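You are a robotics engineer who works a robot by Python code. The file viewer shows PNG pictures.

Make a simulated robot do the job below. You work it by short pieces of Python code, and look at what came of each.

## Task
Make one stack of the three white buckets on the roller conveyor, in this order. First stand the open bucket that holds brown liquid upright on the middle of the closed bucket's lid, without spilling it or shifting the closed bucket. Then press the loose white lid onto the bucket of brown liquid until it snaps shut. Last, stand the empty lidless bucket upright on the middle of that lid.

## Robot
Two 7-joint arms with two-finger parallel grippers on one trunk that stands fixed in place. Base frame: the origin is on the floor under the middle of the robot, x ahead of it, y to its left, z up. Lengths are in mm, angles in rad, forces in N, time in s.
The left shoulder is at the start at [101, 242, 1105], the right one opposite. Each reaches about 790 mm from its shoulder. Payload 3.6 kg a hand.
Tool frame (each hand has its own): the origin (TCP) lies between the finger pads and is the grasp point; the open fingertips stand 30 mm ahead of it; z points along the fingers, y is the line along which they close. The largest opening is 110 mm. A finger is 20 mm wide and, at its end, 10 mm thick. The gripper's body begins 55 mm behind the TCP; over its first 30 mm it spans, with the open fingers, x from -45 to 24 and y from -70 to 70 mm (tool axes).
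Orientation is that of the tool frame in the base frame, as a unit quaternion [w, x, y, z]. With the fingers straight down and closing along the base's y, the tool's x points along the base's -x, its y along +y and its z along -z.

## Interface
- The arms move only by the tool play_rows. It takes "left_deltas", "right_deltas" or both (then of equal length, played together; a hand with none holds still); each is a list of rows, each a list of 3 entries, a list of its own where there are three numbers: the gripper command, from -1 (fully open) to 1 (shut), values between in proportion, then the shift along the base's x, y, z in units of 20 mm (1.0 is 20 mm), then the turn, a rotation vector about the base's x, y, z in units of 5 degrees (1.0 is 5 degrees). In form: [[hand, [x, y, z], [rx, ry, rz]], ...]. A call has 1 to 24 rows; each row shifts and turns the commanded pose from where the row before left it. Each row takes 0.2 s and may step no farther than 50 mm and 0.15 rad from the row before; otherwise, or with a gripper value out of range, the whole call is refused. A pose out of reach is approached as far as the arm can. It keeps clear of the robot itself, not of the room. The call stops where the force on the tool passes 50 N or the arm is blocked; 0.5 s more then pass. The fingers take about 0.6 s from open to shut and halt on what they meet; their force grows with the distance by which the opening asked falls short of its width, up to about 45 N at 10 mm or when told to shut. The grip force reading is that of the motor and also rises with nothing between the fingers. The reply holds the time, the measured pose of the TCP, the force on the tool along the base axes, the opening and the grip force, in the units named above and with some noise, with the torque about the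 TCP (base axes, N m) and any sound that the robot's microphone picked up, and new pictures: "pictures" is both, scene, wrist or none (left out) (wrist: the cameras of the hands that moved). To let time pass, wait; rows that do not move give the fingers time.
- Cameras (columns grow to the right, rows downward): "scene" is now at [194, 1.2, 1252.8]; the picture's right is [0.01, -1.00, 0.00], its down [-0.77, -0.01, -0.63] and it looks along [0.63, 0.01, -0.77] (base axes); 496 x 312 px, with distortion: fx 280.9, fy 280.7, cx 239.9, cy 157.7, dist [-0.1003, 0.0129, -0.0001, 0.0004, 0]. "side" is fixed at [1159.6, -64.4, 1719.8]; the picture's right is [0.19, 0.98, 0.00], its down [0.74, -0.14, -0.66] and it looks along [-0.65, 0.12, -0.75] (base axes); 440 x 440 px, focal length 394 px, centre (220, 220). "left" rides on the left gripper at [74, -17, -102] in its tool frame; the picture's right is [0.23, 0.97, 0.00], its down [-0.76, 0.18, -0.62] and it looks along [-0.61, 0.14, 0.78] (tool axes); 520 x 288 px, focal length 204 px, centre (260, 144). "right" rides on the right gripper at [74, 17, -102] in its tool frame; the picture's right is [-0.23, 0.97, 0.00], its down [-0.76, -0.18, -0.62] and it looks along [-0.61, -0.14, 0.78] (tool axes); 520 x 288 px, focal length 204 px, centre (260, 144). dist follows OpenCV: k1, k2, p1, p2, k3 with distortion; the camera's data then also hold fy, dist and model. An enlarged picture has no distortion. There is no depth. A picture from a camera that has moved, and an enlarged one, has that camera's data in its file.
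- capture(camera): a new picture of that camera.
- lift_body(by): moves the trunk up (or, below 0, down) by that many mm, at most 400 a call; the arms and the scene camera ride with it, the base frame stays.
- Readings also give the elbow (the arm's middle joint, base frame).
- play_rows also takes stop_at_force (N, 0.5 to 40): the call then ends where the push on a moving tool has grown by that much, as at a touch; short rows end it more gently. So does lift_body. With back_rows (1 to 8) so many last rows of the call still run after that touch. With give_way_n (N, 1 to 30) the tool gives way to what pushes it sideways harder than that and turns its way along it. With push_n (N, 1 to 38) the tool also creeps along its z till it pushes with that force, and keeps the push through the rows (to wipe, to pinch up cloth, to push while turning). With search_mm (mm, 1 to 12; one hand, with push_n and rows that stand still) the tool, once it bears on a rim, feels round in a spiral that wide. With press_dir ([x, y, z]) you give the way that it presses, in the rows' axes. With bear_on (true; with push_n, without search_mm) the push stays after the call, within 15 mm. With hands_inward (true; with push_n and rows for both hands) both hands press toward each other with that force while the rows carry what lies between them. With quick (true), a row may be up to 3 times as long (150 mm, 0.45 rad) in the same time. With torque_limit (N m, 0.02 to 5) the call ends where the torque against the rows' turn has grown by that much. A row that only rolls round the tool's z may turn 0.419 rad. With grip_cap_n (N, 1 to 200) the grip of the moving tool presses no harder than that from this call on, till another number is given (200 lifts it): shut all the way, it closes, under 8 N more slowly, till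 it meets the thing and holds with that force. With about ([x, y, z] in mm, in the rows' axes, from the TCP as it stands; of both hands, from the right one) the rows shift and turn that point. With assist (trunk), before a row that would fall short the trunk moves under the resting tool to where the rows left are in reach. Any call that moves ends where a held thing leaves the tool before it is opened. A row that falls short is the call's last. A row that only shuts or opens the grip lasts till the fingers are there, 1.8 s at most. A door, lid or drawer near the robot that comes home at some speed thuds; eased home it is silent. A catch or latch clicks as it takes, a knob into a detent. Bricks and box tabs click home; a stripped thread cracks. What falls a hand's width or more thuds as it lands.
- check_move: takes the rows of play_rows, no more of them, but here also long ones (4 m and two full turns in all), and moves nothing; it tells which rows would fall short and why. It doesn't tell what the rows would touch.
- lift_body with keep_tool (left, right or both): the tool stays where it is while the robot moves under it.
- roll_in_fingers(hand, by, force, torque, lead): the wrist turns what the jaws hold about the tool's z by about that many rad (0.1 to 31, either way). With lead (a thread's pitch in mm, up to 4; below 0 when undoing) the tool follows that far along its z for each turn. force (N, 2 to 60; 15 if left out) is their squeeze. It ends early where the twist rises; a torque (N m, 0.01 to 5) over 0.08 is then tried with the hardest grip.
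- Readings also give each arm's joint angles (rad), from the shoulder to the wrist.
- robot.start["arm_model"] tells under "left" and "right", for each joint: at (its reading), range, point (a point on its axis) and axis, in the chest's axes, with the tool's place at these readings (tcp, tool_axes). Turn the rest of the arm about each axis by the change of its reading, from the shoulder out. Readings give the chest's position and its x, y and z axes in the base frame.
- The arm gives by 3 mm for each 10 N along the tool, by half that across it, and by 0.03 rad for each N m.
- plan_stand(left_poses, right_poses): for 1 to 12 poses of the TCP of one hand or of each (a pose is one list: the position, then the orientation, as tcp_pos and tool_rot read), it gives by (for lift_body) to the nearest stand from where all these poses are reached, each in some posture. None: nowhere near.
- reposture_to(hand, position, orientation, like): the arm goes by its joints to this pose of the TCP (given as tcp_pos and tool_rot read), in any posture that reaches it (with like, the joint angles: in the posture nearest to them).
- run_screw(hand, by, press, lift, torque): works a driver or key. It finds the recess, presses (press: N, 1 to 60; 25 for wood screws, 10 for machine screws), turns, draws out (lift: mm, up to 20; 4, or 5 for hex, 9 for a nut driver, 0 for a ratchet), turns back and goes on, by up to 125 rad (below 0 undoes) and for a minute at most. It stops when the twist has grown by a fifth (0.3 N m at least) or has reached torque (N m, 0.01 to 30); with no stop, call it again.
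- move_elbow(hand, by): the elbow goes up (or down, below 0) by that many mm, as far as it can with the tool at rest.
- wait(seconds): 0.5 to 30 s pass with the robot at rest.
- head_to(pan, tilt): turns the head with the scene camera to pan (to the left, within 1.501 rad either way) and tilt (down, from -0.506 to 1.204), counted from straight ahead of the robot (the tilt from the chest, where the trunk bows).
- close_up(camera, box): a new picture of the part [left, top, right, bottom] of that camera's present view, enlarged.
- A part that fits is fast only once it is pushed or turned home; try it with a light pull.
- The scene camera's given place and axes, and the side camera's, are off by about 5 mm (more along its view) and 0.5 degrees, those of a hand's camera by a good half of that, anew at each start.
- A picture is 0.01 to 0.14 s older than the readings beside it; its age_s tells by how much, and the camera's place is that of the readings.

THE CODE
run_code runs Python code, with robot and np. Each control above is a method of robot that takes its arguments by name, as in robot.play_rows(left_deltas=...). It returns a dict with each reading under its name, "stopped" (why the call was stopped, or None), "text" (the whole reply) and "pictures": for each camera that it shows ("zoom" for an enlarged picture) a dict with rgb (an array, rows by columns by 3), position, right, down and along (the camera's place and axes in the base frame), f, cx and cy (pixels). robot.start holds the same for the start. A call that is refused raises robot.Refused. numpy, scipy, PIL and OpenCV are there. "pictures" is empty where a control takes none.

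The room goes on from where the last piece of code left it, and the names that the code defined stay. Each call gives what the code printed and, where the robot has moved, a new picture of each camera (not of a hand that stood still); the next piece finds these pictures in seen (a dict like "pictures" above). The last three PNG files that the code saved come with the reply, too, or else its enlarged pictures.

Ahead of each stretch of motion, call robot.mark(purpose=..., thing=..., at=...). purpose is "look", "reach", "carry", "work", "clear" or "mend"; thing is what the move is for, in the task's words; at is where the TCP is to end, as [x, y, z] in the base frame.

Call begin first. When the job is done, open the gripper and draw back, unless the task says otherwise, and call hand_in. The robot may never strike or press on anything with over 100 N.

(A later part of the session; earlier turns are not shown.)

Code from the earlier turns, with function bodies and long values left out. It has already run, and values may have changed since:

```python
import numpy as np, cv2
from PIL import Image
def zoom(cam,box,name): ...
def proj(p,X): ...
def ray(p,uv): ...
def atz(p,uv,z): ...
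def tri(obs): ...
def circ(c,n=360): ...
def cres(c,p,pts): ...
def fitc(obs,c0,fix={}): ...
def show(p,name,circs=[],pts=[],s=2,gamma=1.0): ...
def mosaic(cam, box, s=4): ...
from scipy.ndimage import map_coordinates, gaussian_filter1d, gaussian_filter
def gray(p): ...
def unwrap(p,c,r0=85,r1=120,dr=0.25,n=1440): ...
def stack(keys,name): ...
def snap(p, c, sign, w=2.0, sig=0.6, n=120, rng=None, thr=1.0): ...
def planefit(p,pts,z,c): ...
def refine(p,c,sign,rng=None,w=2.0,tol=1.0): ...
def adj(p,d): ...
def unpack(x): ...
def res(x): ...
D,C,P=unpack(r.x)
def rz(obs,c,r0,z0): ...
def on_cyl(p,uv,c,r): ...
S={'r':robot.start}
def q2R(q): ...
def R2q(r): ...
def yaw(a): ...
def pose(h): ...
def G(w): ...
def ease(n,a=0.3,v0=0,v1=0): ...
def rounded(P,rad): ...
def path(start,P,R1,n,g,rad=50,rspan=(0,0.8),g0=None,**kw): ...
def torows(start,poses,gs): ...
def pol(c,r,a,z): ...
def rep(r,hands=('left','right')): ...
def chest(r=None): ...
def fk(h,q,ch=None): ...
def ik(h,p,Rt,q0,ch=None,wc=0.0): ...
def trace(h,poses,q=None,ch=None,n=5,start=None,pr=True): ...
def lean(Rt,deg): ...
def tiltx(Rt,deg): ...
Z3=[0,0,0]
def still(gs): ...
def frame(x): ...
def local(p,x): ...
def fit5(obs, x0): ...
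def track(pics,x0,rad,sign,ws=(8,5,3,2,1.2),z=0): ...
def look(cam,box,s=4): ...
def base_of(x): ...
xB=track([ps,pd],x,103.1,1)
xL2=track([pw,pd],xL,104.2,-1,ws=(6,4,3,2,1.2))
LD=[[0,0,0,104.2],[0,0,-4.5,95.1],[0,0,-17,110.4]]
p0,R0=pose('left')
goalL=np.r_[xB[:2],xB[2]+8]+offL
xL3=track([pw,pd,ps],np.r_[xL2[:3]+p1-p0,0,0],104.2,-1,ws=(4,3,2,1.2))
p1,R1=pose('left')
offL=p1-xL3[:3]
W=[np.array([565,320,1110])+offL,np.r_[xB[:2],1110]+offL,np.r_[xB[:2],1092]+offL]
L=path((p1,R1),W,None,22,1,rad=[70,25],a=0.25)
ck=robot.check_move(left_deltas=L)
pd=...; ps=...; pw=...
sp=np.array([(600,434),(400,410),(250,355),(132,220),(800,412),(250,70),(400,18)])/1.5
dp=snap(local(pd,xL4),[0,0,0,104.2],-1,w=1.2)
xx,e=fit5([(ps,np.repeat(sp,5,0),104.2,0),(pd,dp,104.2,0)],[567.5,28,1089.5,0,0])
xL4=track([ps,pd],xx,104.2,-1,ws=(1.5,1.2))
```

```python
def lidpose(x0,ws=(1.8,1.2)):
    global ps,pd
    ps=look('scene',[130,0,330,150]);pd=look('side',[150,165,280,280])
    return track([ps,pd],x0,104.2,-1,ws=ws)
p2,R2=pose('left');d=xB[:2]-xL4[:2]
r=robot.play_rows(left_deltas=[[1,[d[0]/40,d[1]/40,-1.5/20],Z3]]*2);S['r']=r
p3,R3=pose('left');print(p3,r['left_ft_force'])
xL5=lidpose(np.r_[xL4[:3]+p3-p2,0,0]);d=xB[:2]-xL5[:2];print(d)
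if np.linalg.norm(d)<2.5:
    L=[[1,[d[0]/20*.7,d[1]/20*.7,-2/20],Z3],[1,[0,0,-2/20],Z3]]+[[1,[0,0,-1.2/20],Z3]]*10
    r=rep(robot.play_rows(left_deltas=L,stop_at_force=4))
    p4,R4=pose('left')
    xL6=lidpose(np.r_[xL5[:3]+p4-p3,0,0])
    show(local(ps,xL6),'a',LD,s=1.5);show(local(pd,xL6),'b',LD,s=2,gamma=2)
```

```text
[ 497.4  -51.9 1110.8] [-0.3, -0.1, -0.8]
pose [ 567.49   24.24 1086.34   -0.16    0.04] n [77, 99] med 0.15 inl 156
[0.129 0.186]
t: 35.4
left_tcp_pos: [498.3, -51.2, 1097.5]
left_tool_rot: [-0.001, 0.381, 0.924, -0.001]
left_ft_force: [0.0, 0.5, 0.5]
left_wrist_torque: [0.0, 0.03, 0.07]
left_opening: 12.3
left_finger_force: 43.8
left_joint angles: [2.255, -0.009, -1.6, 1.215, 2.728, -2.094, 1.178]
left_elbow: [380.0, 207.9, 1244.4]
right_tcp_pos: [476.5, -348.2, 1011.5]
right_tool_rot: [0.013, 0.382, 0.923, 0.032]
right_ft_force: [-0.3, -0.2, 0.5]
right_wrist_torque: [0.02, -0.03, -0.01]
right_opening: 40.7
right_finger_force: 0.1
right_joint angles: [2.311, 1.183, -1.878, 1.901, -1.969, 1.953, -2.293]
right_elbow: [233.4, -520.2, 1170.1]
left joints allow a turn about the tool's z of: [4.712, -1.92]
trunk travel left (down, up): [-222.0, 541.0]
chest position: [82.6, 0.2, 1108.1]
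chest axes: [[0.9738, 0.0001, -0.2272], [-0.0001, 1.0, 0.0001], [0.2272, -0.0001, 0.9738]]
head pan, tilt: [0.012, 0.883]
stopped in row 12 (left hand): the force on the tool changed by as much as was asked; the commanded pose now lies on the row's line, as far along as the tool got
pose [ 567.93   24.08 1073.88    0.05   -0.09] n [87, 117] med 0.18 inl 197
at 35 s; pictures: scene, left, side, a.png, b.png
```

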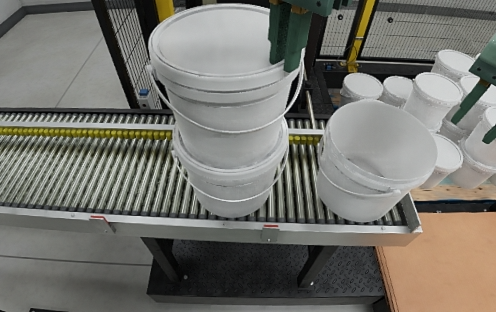

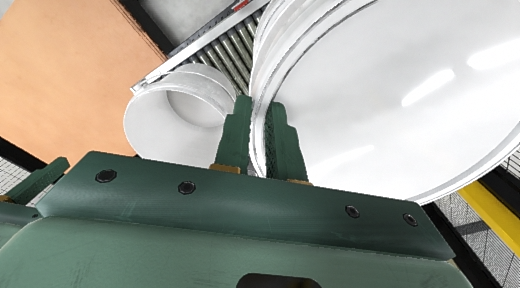

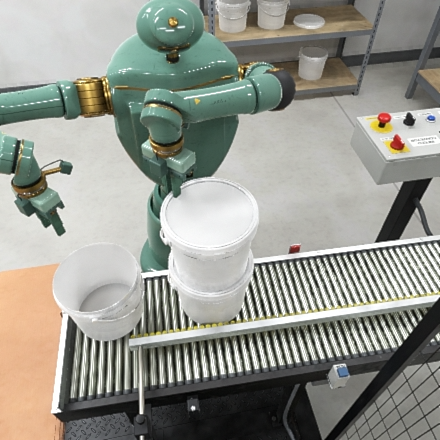

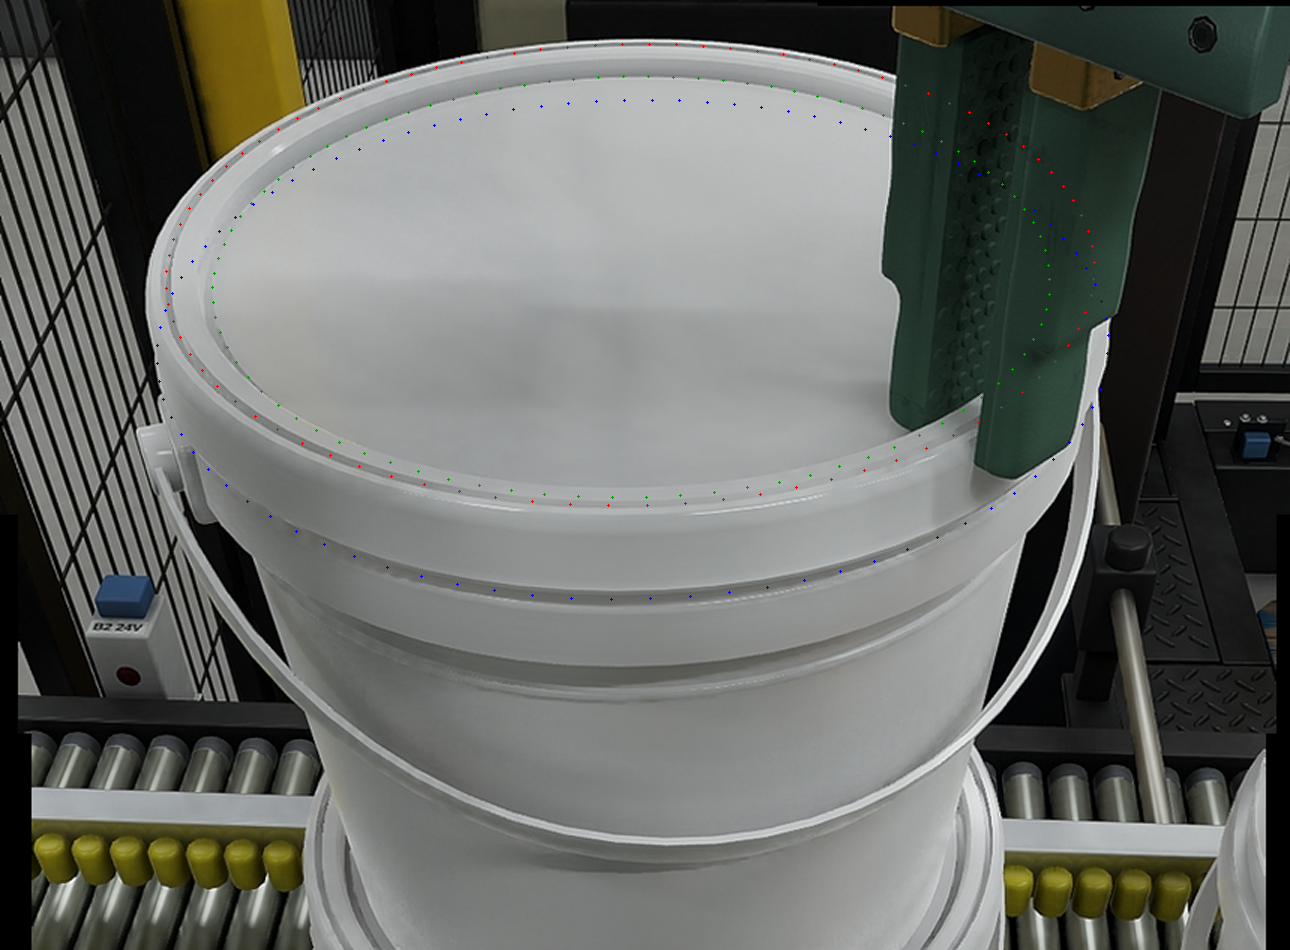

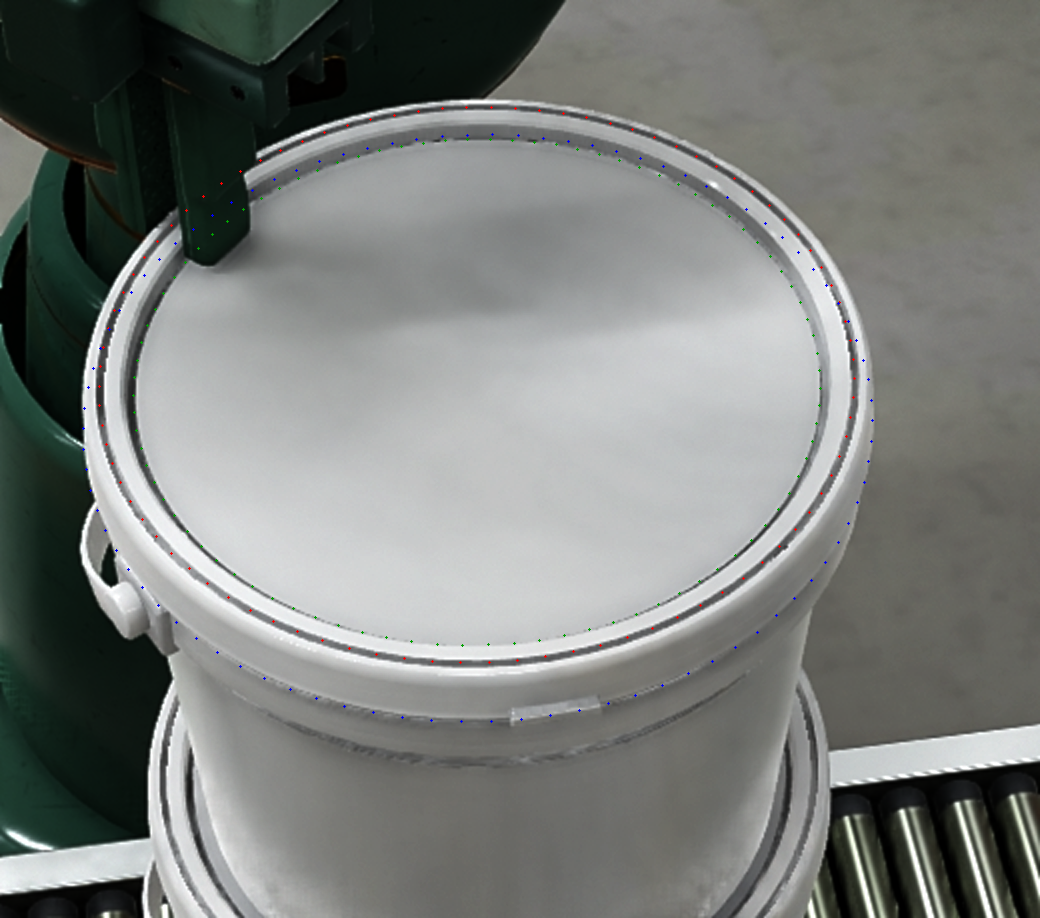

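```python
p4,R4=pose('left')
ctr=np.r_[p4[:2]-offL[:2],p4[2]]-[1,-1,0];print(ctr)
L=path((p4,R4),[p4+[0,0,24],ctr+[0,0,24],ctr+[0,0,3]],None,8,G(24),rad=[12,16],a=0.3)
for i in range(3,8): L[i][0]=G(max(0,24-(i-2)*8))
ck=robot.check_move(left_deltas=L);print(ck['text'])
if 'short' not in ck['text']:
    robot.mark(purpose='clear',thing='loose white lid',at=p4.tolist())
    r=robot.play_rows(left_deltas=still([G(18),G(24)]));print(r['left_opening'],r['stopped'])
    robot.mark(purpose='reach',thing='middle of the loose white lid',at=ctr.tolist())
    r=robot.play_rows(left_deltas=L);S['r']=r;print(r['left_tcp_pos'],r['left_ft_force'],r['stopped'])
    xL7=lidpose(xL6)
    if np.linalg.norm(xL7[:3]-xL6[:3])<2 and r['stopped'] is None:
        robot.mark(purpose='work',thing='press the loose white lid shut',at=(ctr-[0,0,2]).tolist())
        r=rep(robot.play_rows(left_deltas=still([1]*8),push_n=38))
        xL8=lidpose(xL7,ws=(2.5,1.8,1.2))
    show(ps,'a',s=1.5);show(pd,'b',s=2,gamma=2)
```

```text
[ 568.64    23.159 1097.5  ]
every row is in reach
23.8 None
[567.0, 22.1, 1099.6] [0.5, -1.6, 0.4] None
pose [ 568.     24.84 1073.74    0.05   -0.18] n [114, 102] med 0.19 inl 197
t: 40.2
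left_tcp_pos: [565.9, 22.8, 1097.5]
left_tool_rot: [0.006, 0.38, 0.925, 0.001]
left_ft_force: [4.7, -0.2, 37.1]
left_mean force: [3.32, 0.07, 27.6]
left_wrist_torque: [0.16, 0.17, -0.02]
left_opening: 0.2
left_finger_force: 33.7
left_joint angles: [2.189, 0.106, -1.597, 1.08, 2.672, -2.189, 0.988]
left_elbow: [389.7, 243.6, 1219.5]
right_tcp_pos: [476.1, -348.0, 1012.7]
right_tool_rot: [0.013, 0.382, 0.923, 0.032]
right_ft_force: [-0.7, 0.1, -0.2]
right_mean force: [-0.06, 0.11, 0.0]
right_wrist_torque: [0.03, 0.0, -0.02]
right_opening: 40.7
right_finger_force: 0.1
right_joint angles: [2.309, 1.183, -1.878, 1.901, -1.969, 1.951, -2.293]
right_elbow: [229.9, -521.4, 1166.2]
left joints allow a turn about the tool's z of: [4.538, -2.269]
trunk travel left (down, up): [-222.0, 541.0]
chest position: [79.4, 0.3, 1109.3]
chest axes: [[0.9744, 0.0001, -0.2249], [0.0, 1.0, 0.0003], [0.2249, -0.0003, 0.9744]]
head pan, tilt: [0.012, 0.883]
pose [ 567.36   24.83 1073.38    0.04   -0.27] n [114, 102] med 0.2 inl 192
at 40 s; pictures: scene, left, side, a.png, b.png
```

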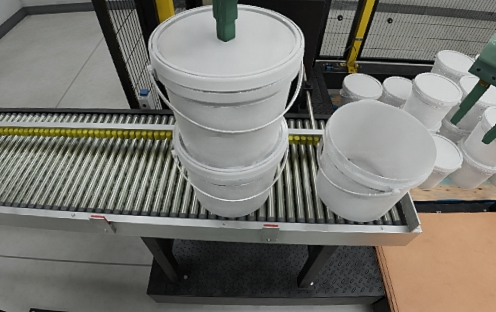

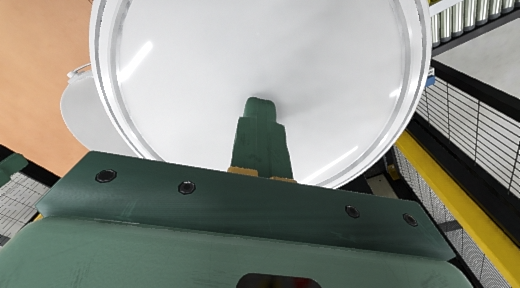

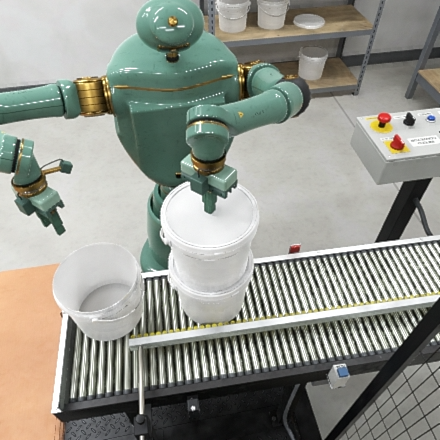

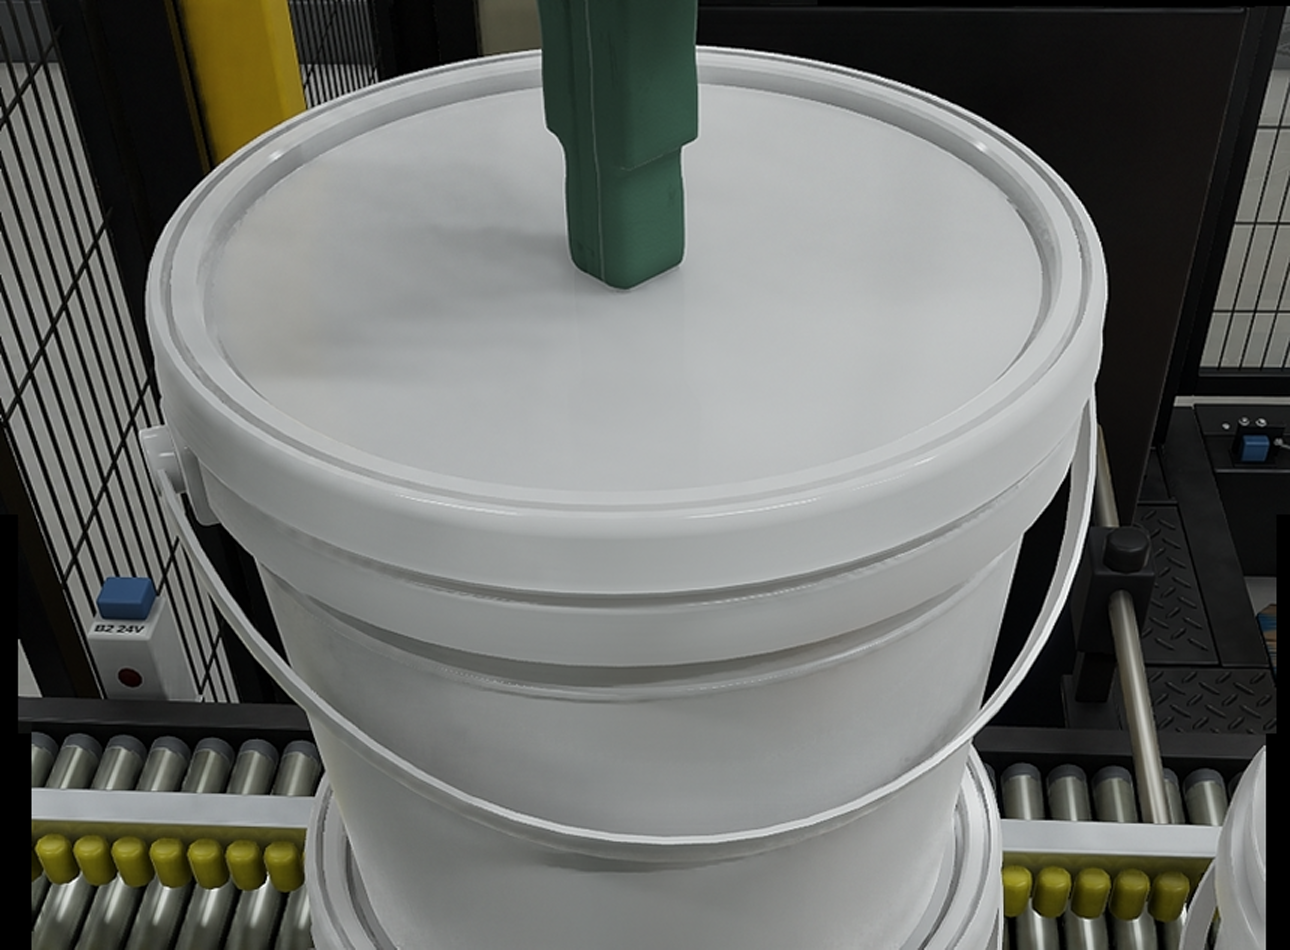

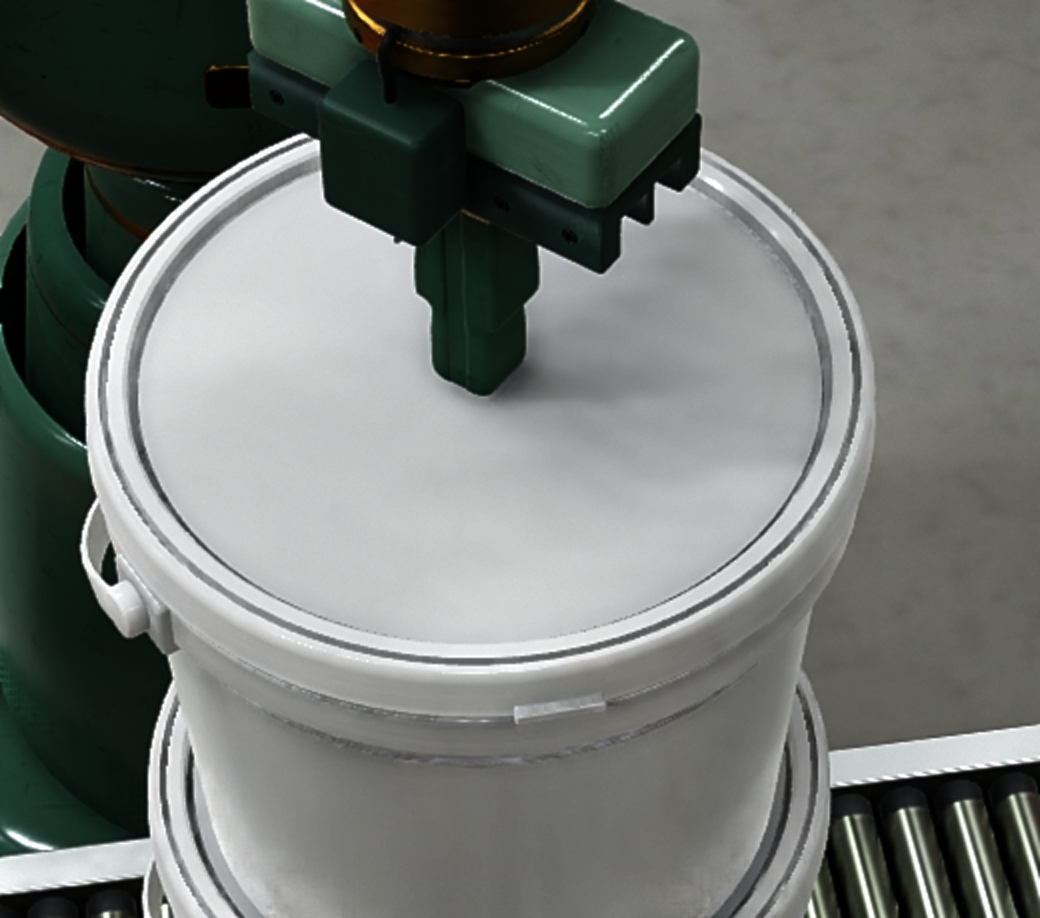

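```python
def cylwrap(p,c,r,a0,a1,z0,z1,dz=0.1,n=300):
    t=np.radians(np.linspace(a0,a1,n));z=np.arange(z1,z0,-dz)
    X=np.stack([np.broadcast_to(c[0]+r*np.cos(t),(len(z),n)),np.broadcast_to(c[1]+r*np.sin(t),(len(z),n)),np.broadcast_to(z[:,None],(len(z),n))],-1)
    q=proj(p,X.reshape(-1,3));return map_coordinates(gray(p),[q[:,1],q[:,0]],order=1).reshape(len(z),n),z
def compare(name):
    p6=look('scene',[180,50,280,205],6);d6=look('side',[170,225,255,310],6)
    ims=[]
    for p,a0,a1 in ((p6,168,200),(d6,-30,0)):
        for c,zr in ((xB,xB[2]),(C['C'],883.4)):
            u,z=cylwrap(p,c,109,a0,a1,zr-45,zr+15)
            pr=u.mean(1);g=np.gradient(gaussian_filter1d(pr,3))
            from scipy.signal import find_peaks
            k,_=find_peaks(np.abs(g),height=0.35);print([(round(float(z[i]-zr),1),round(float(g[i]),1)) for i in k])
            u=(u-u.min())/(u.max()-u.min())*255;ims+= [u,np.zeros((len(z),4))]
    n=min(len(i) for i in ims);Image.fromarray(np.hstack([i[:n] for i in ims]).astype(np.uint8)).save(name+'.png')
compare('a')
print([k for k in r.keys()])
cp=robot.capture(camera='left');print(cp['text'])
```

```text
[(13.3, 0.9), (10.3, -1.8), (8.8, 1.9), (6.6, -1.2), (3.0, -0.8), (-8.4, 0.5), (-10.1, -6.7), (-13.0, 3.6), (-15.0, -0.9), (-28.1, -5.1), (-30.8, 0.5), (-33.6, 2.0), (-34.6, 0.9), (-35.5, -1.2), (-37.0, -1.7), (-38.0, 2.0)]
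[(14.0, -2.0), (10.8, 2.3), (8.0, -1.1), (6.5, -0.4), (2.6, -0.9), (-10.1, 0.7), (-11.3, -3.6), (-12.3, 1.2), (-13.9, -0.6), (-26.7, -1.0), (-27.9, 2.6), (-29.2, -1.8), (-30.7, -0.8)]
[(14.7, -1.4), (12.2, 4.5), (8.7, -1.6), (6.4, -0.7), (4.2, -0.8), (-6.0, 0.4), (-8.4, 0.5), (-9.8, -2.8), (-10.9, 0.7), (-11.8, -1.8), (-27.0, -0.7), (-28.4, 0.6), (-30.5, -0.5)]
[(12.5, 4.5), (5.3, -0.7), (2.8, -0.8), (-9.9, 0.5), (-11.6, -2.3), (-13.3, -0.5), (-26.3, 0.4), (-27.6, -1.2)]
['stopped', 'text', 't', 'left_tcp_pos', 'left_tool_rot', 'left_ft_force', 'left_mean force', 'left_wrist_torque', 'left_opening', 'left_finger_force', 'left_joint angles', 'left_elbow', 'right_tcp_pos', 'right_tool_rot', 'right_ft_force', 'right_mean force', 'right_wrist_torque', 'right_opening', 'right_finger_force', 'right_joint angles', 'right_elbow', "left joints allow a turn about the tool's z of", 'trunk travel left (down, up)', 'chest position', 'chest axes', 'head pan, tilt', 'pictures']
taken
at 40 s; pictures: a.png
```

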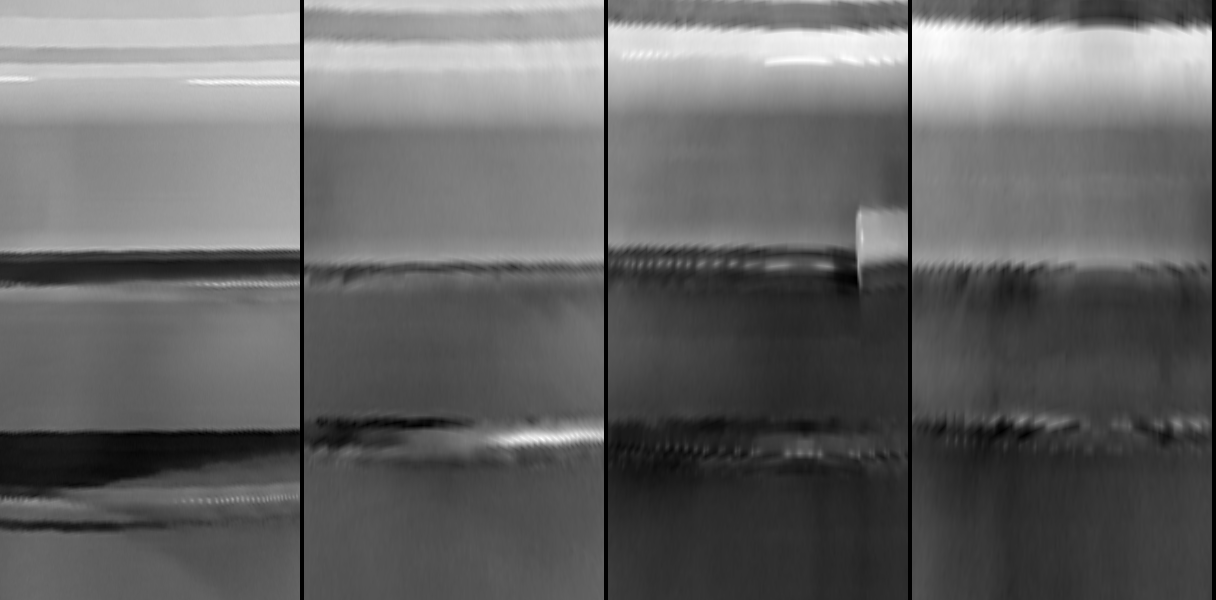

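```python
r=rep(robot.play_rows(left_deltas=[[1,[0,0,-1/20],Z3]]*2+still([1]*3)))
```

```text
t: 41.3
left_tcp_pos: [565.6, 22.8, 1097.5]
left_tool_rot: [0.006, 0.38, 0.925, 0.001]
left_ft_force: [2.4, 0.0, 40.9]
left_mean force: [3.01, -0.02, 40.61]
left_wrist_torque: [0.23, 0.21, 0.03]
left_opening: 0.2
left_finger_force: 33.4
left_joint angles: [2.187, 0.106, -1.597, 1.079, 2.672, -2.187, 0.988]
left_elbow: [389.7, 243.6, 1219.5]
right_tcp_pos: [475.7, -348.0, 1013.2]
right_tool_rot: [0.014, 0.382, 0.923, 0.033]
right_ft_force: [0.7, -0.5, -0.2]
right_mean force: [-0.1, -0.34, -0.32]
right_wrist_torque: [0.01, -0.01, 0.03]
right_opening: 40.7
right_finger_force: 0.1
right_joint angles: [2.309, 1.183, -1.878, 1.901, -1.969, 1.953, -2.293]
right_elbow: [229.9, -521.4, 1166.2]
left joints allow a turn about the tool's z of: [4.538, -2.269]
trunk travel left (down, up): [-222.0, 541.0]
chest position: [79.0, 0.3, 1109.3]
chest axes: [[0.9745, 0.0001, -0.2245], [0.0, 1.0, 0.0003], [0.2245, -0.0003, 0.9745]]
head pan, tilt: [0.012, 0.883]
at 41 s; pictures: scene, side
```

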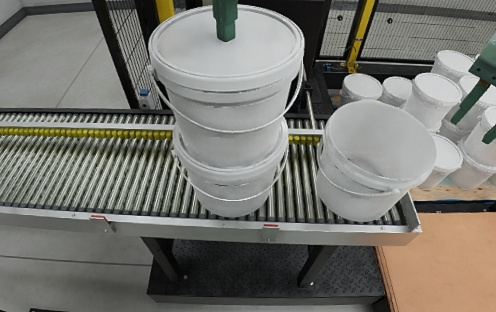

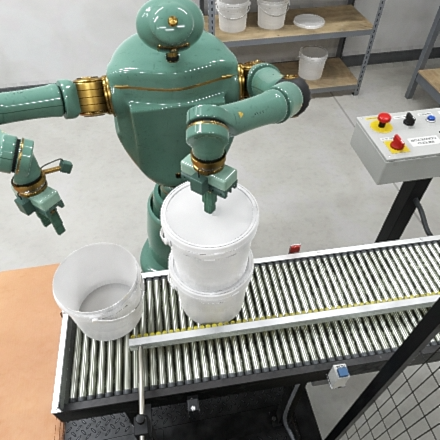

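```python
r=rep(robot.play_rows(left_deltas=[[1,[0,0,-1/20],Z3]]*3+still([1]*3)))
compare('a')
```

```text
t: 42.6
left_tcp_pos: [565.4, 23.9, 1097.1]
left_tool_rot: [0.007, 0.38, 0.925, -0.001]
left_ft_force: [4.7, 1.4, 45.3]
left_mean force: [4.09, 0.54, 46.07]
left_wrist_torque: [0.16, 0.16, 0.0]
left_opening: 0.2
left_finger_force: 33.8
left_joint angles: [2.185, 0.11, -1.595, 1.087, 2.663, -2.18, 0.99]
left_elbow: [393.4, 246.7, 1221.7]
right_tcp_pos: [474.6, -347.7, 1012.2]
right_tool_rot: [0.014, 0.382, 0.923, 0.033]
right_ft_force: [-0.6, -0.4, 0.6]
right_mean force: [-0.02, 0.01, 0.02]
right_wrist_torque: [0.05, 0.02, 0.01]
right_opening: 40.7
right_finger_force: 0.0
right_joint angles: [2.309, 1.183, -1.878, 1.901, -1.969, 1.953, -2.293]
right_elbow: [231.6, -524.3, 1168.5]
left joints allow a turn about the tool's z of: [4.538, -2.269]
trunk travel left (down, up): [-222.0, 541.0]
chest position: [77.9, -0.2, 1109.5]
chest axes: [[0.9745, 0.0001, -0.2242], [0.0, 1.0, 0.0003], [0.2242, -0.0002, 0.9745]]
head pan, tilt: [0.012, 0.883]
[(11.7, 0.8), (8.7, -1.7), (7.1, 1.7), (5.1, -1.3), (1.4, -0.8), (-10.1, 0.5), (-11.7, -6.3), (-13.6, 1.4), (-14.7, 2.3), (-15.6, -0.4), (-16.7, 0.4), (-28.5, -5.1), (-31.2, 0.5), (-34.0, 2.1), (-35.0, 0.9), (-35.9, -1.2), (-37.4, -1.7), (-38.4, 2.1)]
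[(13.8, -2.0), (10.7, 2.3), (7.8, -1.1), (6.3, -0.4), (2.5, -0.9), (-10.3, 0.7), (-11.4, -3.7), (-12.5, 1.2), (-14.1, -0.6), (-26.9, -0.8), (-28.1, 2.5), (-29.4, -1.8), (-30.8, -0.8)]
[(13.4, 4.3), (9.8, -1.5), (5.4, -0.8), (-4.9, 0.4), (-7.3, 0.5), (-8.7, -3.0), (-10.6, 0.4), (-11.4, -0.9), (-26.5, -0.7), (-28.1, 0.5), (-29.9, -0.4)]
[(12.5, 4.5), (5.4, -0.7), (2.9, -0.8), (-9.8, 0.5), (-11.6, -2.3), (-13.3, -0.5), (-26.3, 0.4), (-27.6, -1.2)]
at 43 s; pictures: scene, side, a.png
```

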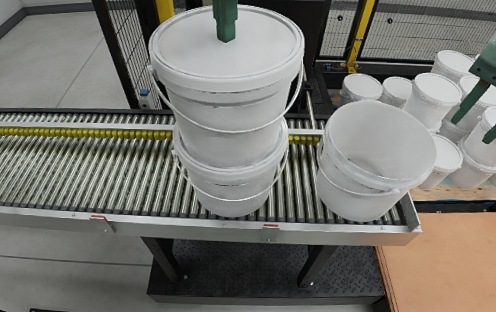

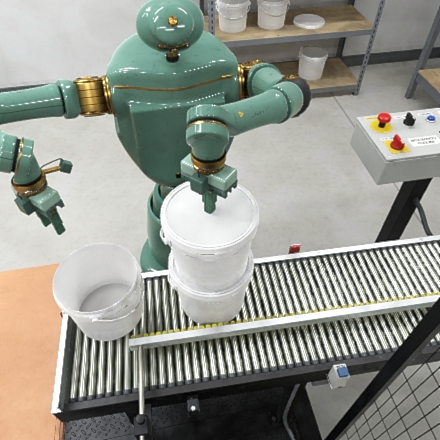

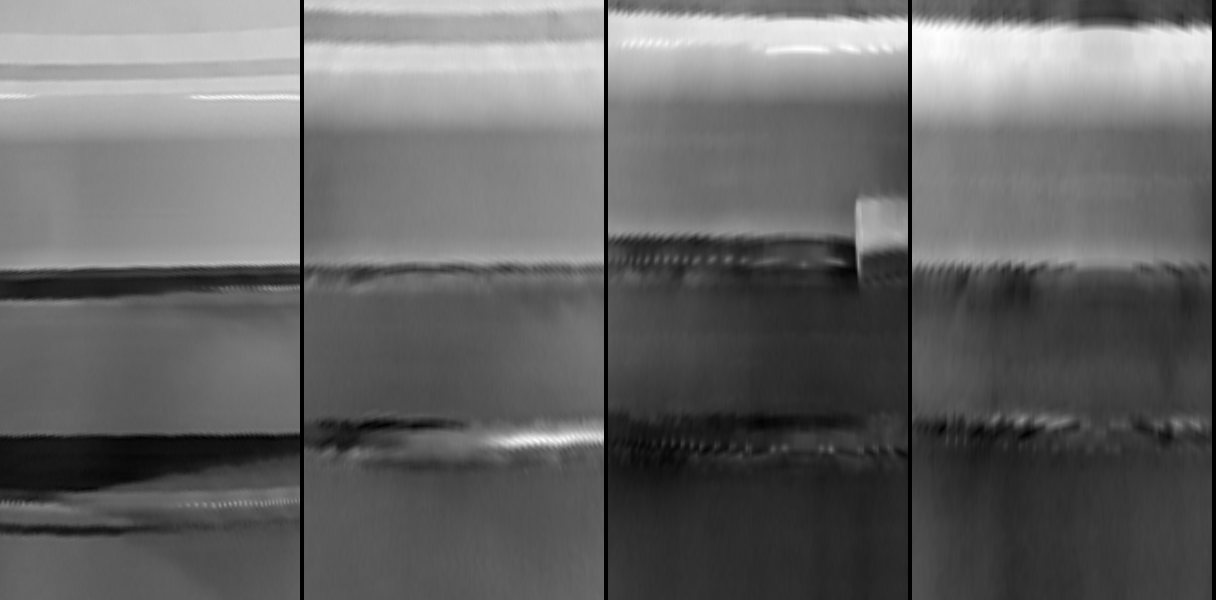

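```python
xL9=lidpose(xL8)
def around(name):
    p6=look('scene',[140,20,312,205],6);d6=look('side',[155,200,270,310],6)
    ims=[]
    for p,a0,a1 in ((p6,115,250),(d6,-85,65)):
        for c,zr in ((xB,xB[2]),(C['C'],883.4)):
            u,z=cylwrap(p,c,109,a0,a1,zr-35,zr+5,dz=0.2,n=1200)
            lo,hi=np.percentile(u,[1,99]);u=np.clip((u-lo)/(hi-lo),0,1)*255;u=np.repeat(u[...,None],3,2)
            for k in range(0,200,25):u[k,::40]=(255,0,0)
            ims+= [u,np.zeros((4,1200,3))]
    Image.fromarray(np.vstack(ims).astype(np.uint8)).save(name+'.png');return p6,d6
p6,d6=around('a');show(p6,'b',s=1);show(d6,'c',s=1.5,gamma=2.5)
```

```text
pose [ 566.48   24.82 1072.88   -0.23   -0.55] n [114, 100] med 0.21 inl 194
at 43 s; pictures: a.png, b.png, c.png
```

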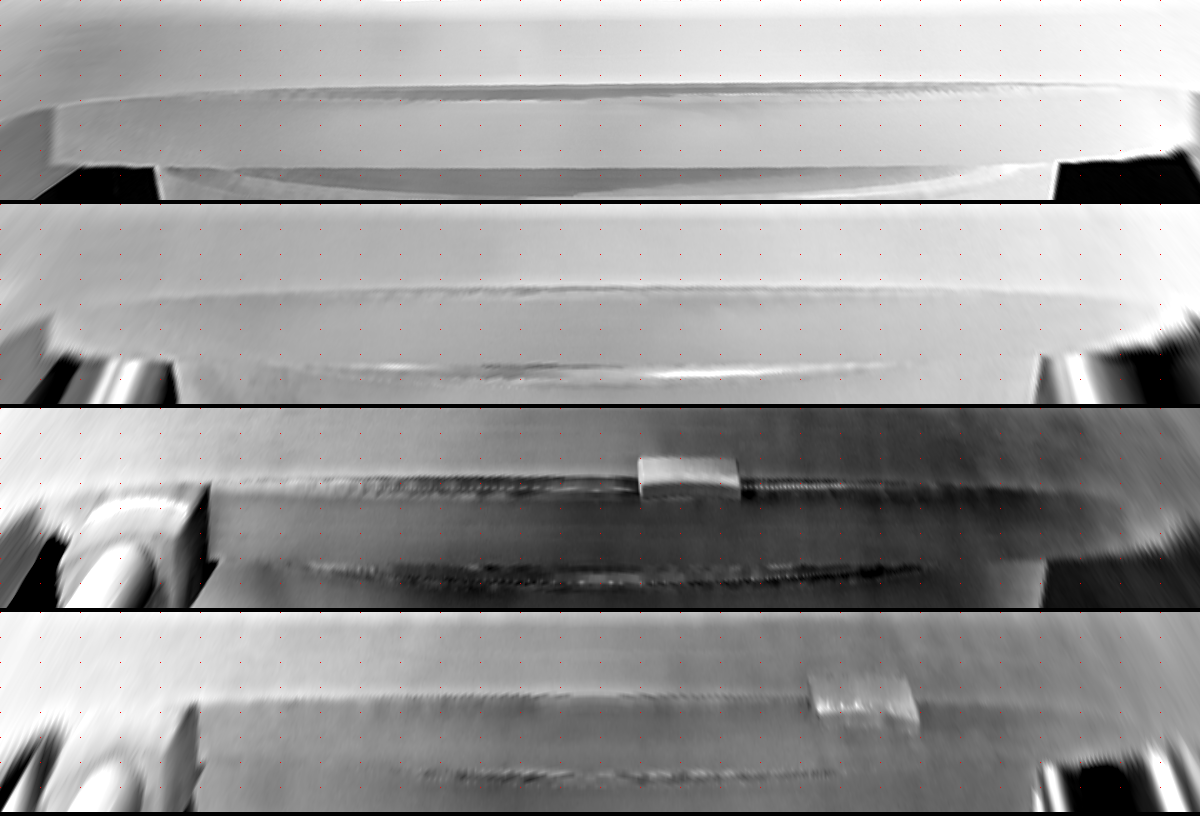

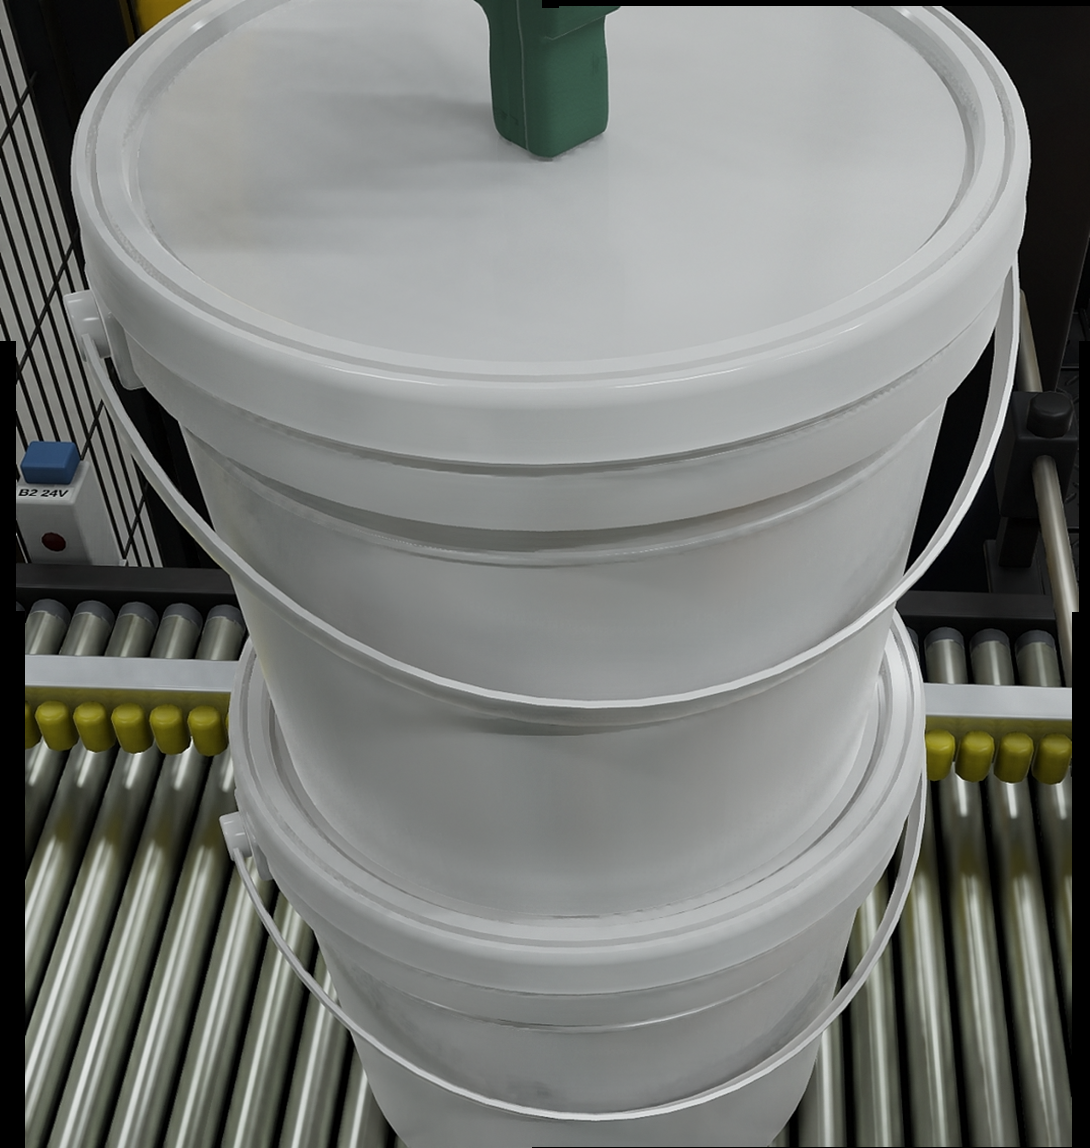

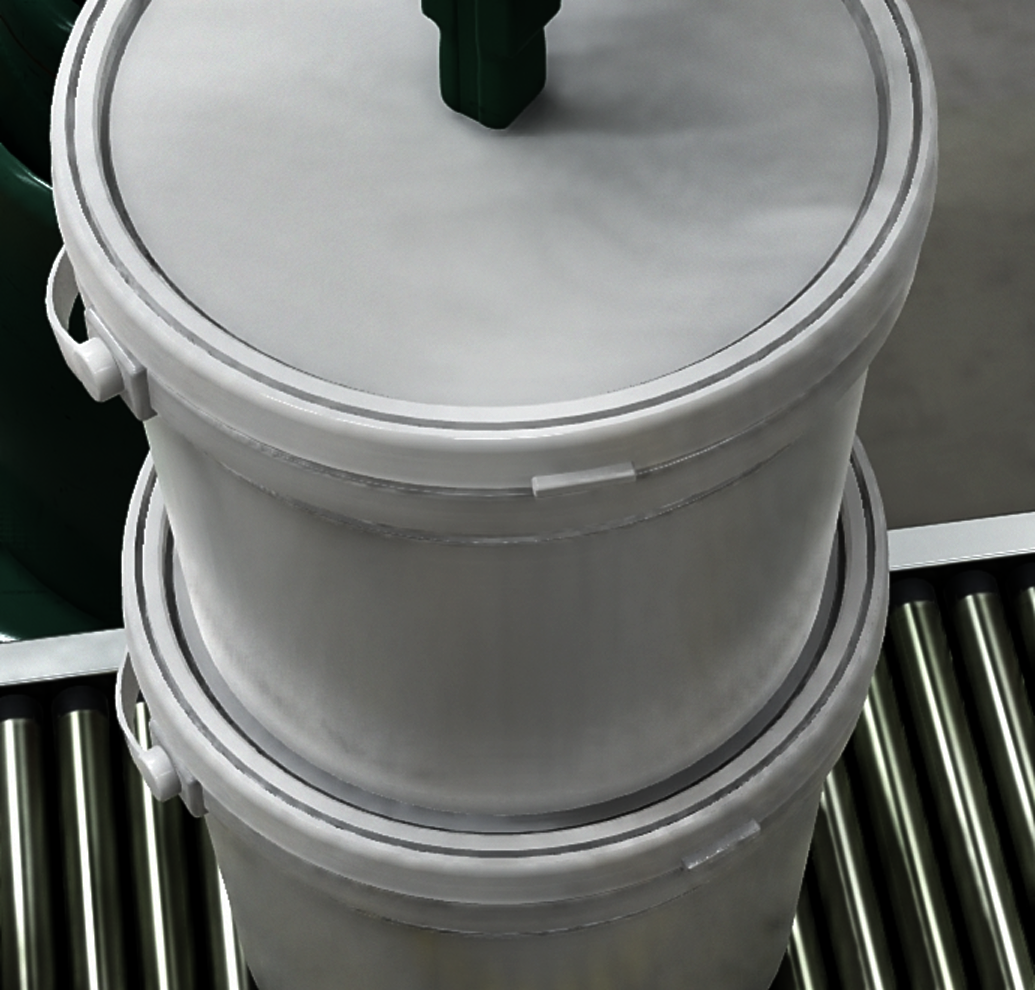

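```python
robot.mark(purpose='work',thing='press the loose white lid shut',at=(ctr+[0,0,8]).tolist())
r=rep(robot.play_rows(left_deltas=[[1,[0,0,dz/20],Z3] for dz in (7,10,10,5)]))
xL10=lidpose(xL9,ws=(2.5,1.8,1.2));compare('b');p6,d6=around('a');show(p6,'c',s=1)
```

```text
t: 44.5
left_tcp_pos: [568.2, 23.3, 1106.7]
left_tool_rot: [0.002, 0.381, 0.925, 0.0]
left_ft_force: [0.6, -0.6, -0.3]
left_wrist_torque: [-0.01, 0.0, 0.02]
left_opening: 0.2
left_finger_force: 33.6
left_joint angles: [2.211, 0.094, -1.602, 1.049, 2.712, -2.217, 0.991]
left_elbow: [389.2, 242.2, 1229.4]
right_tcp_pos: [478.8, -348.0, 1013.1]
right_tool_rot: [0.013, 0.382, 0.923, 0.032]
right_ft_force: [-0.5, 0.3, -0.4]
right_wrist_torque: [-0.01, -0.01, -0.01]
right_opening: 40.7
right_finger_force: 0.0
right_joint angles: [2.311, 1.183, -1.878, 1.901, -1.969, 1.955, -2.293]
right_elbow: [230.1, -521.1, 1168.2]
left joints allow a turn about the tool's z of: [4.538, -2.094]
trunk travel left (down, up): [-222.0, 541.0]
chest position: [81.9, -0.2, 1108.6]
chest axes: [[0.9738, 0.0, -0.2272], [0.0, 1.0, 0.0002], [0.2272, -0.0002, 0.9738]]
head pan, tilt: [0.012, 0.883]
pose [ 567.5    24.68 1073.73    0.05   -0.18] n [114, 100] med 0.18 inl 197
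[(13.9, 0.8), (10.9, -1.9), (9.3, 1.9), (7.1, -1.2), (3.6, -0.8), (-7.8, 0.5), (-8.4, 0.5), (-9.5, -6.9), (-12.9, 4.4), (-13.7, -0.6), (-15.0, -1.1), (-28.1, -5.2), (-30.8, 0.5), (-33.6, 2.1), (-34.6, 0.9), (-35.5, -1.1), (-37.0, -1.8), (-38.0, 2.0)]
[(14.1, -1.9), (10.9, 2.2), (8.1, -1.0), (2.6, -0.9), (-10.1, 0.7), (-11.3, -3.6), (-12.3, 1.0), (-14.0, -0.4), (-27.9, 1.9), (-29.1, -1.9), (-30.7, -0.6)]
[(14.7, -1.6), (12.1, 4.6), (8.7, -1.6), (6.2, -0.7), (4.1, -0.8), (-6.0, 0.4), (-8.4, 0.5), (-9.8, -2.6), (-10.7, 0.5), (-11.6, -2.0), (-26.6, -0.7), (-28.1, 0.4), (-30.0, -0.4)]
[(12.5, 4.5), (5.1, -0.7), (2.8, -0.8), (-9.9, 0.5), (-11.6, -2.4), (-13.4, -0.5), (-26.3, 0.4), (-27.6, -1.2)]
at 45 s; pictures: scene, left, side, b.png, a.png, c.png
```

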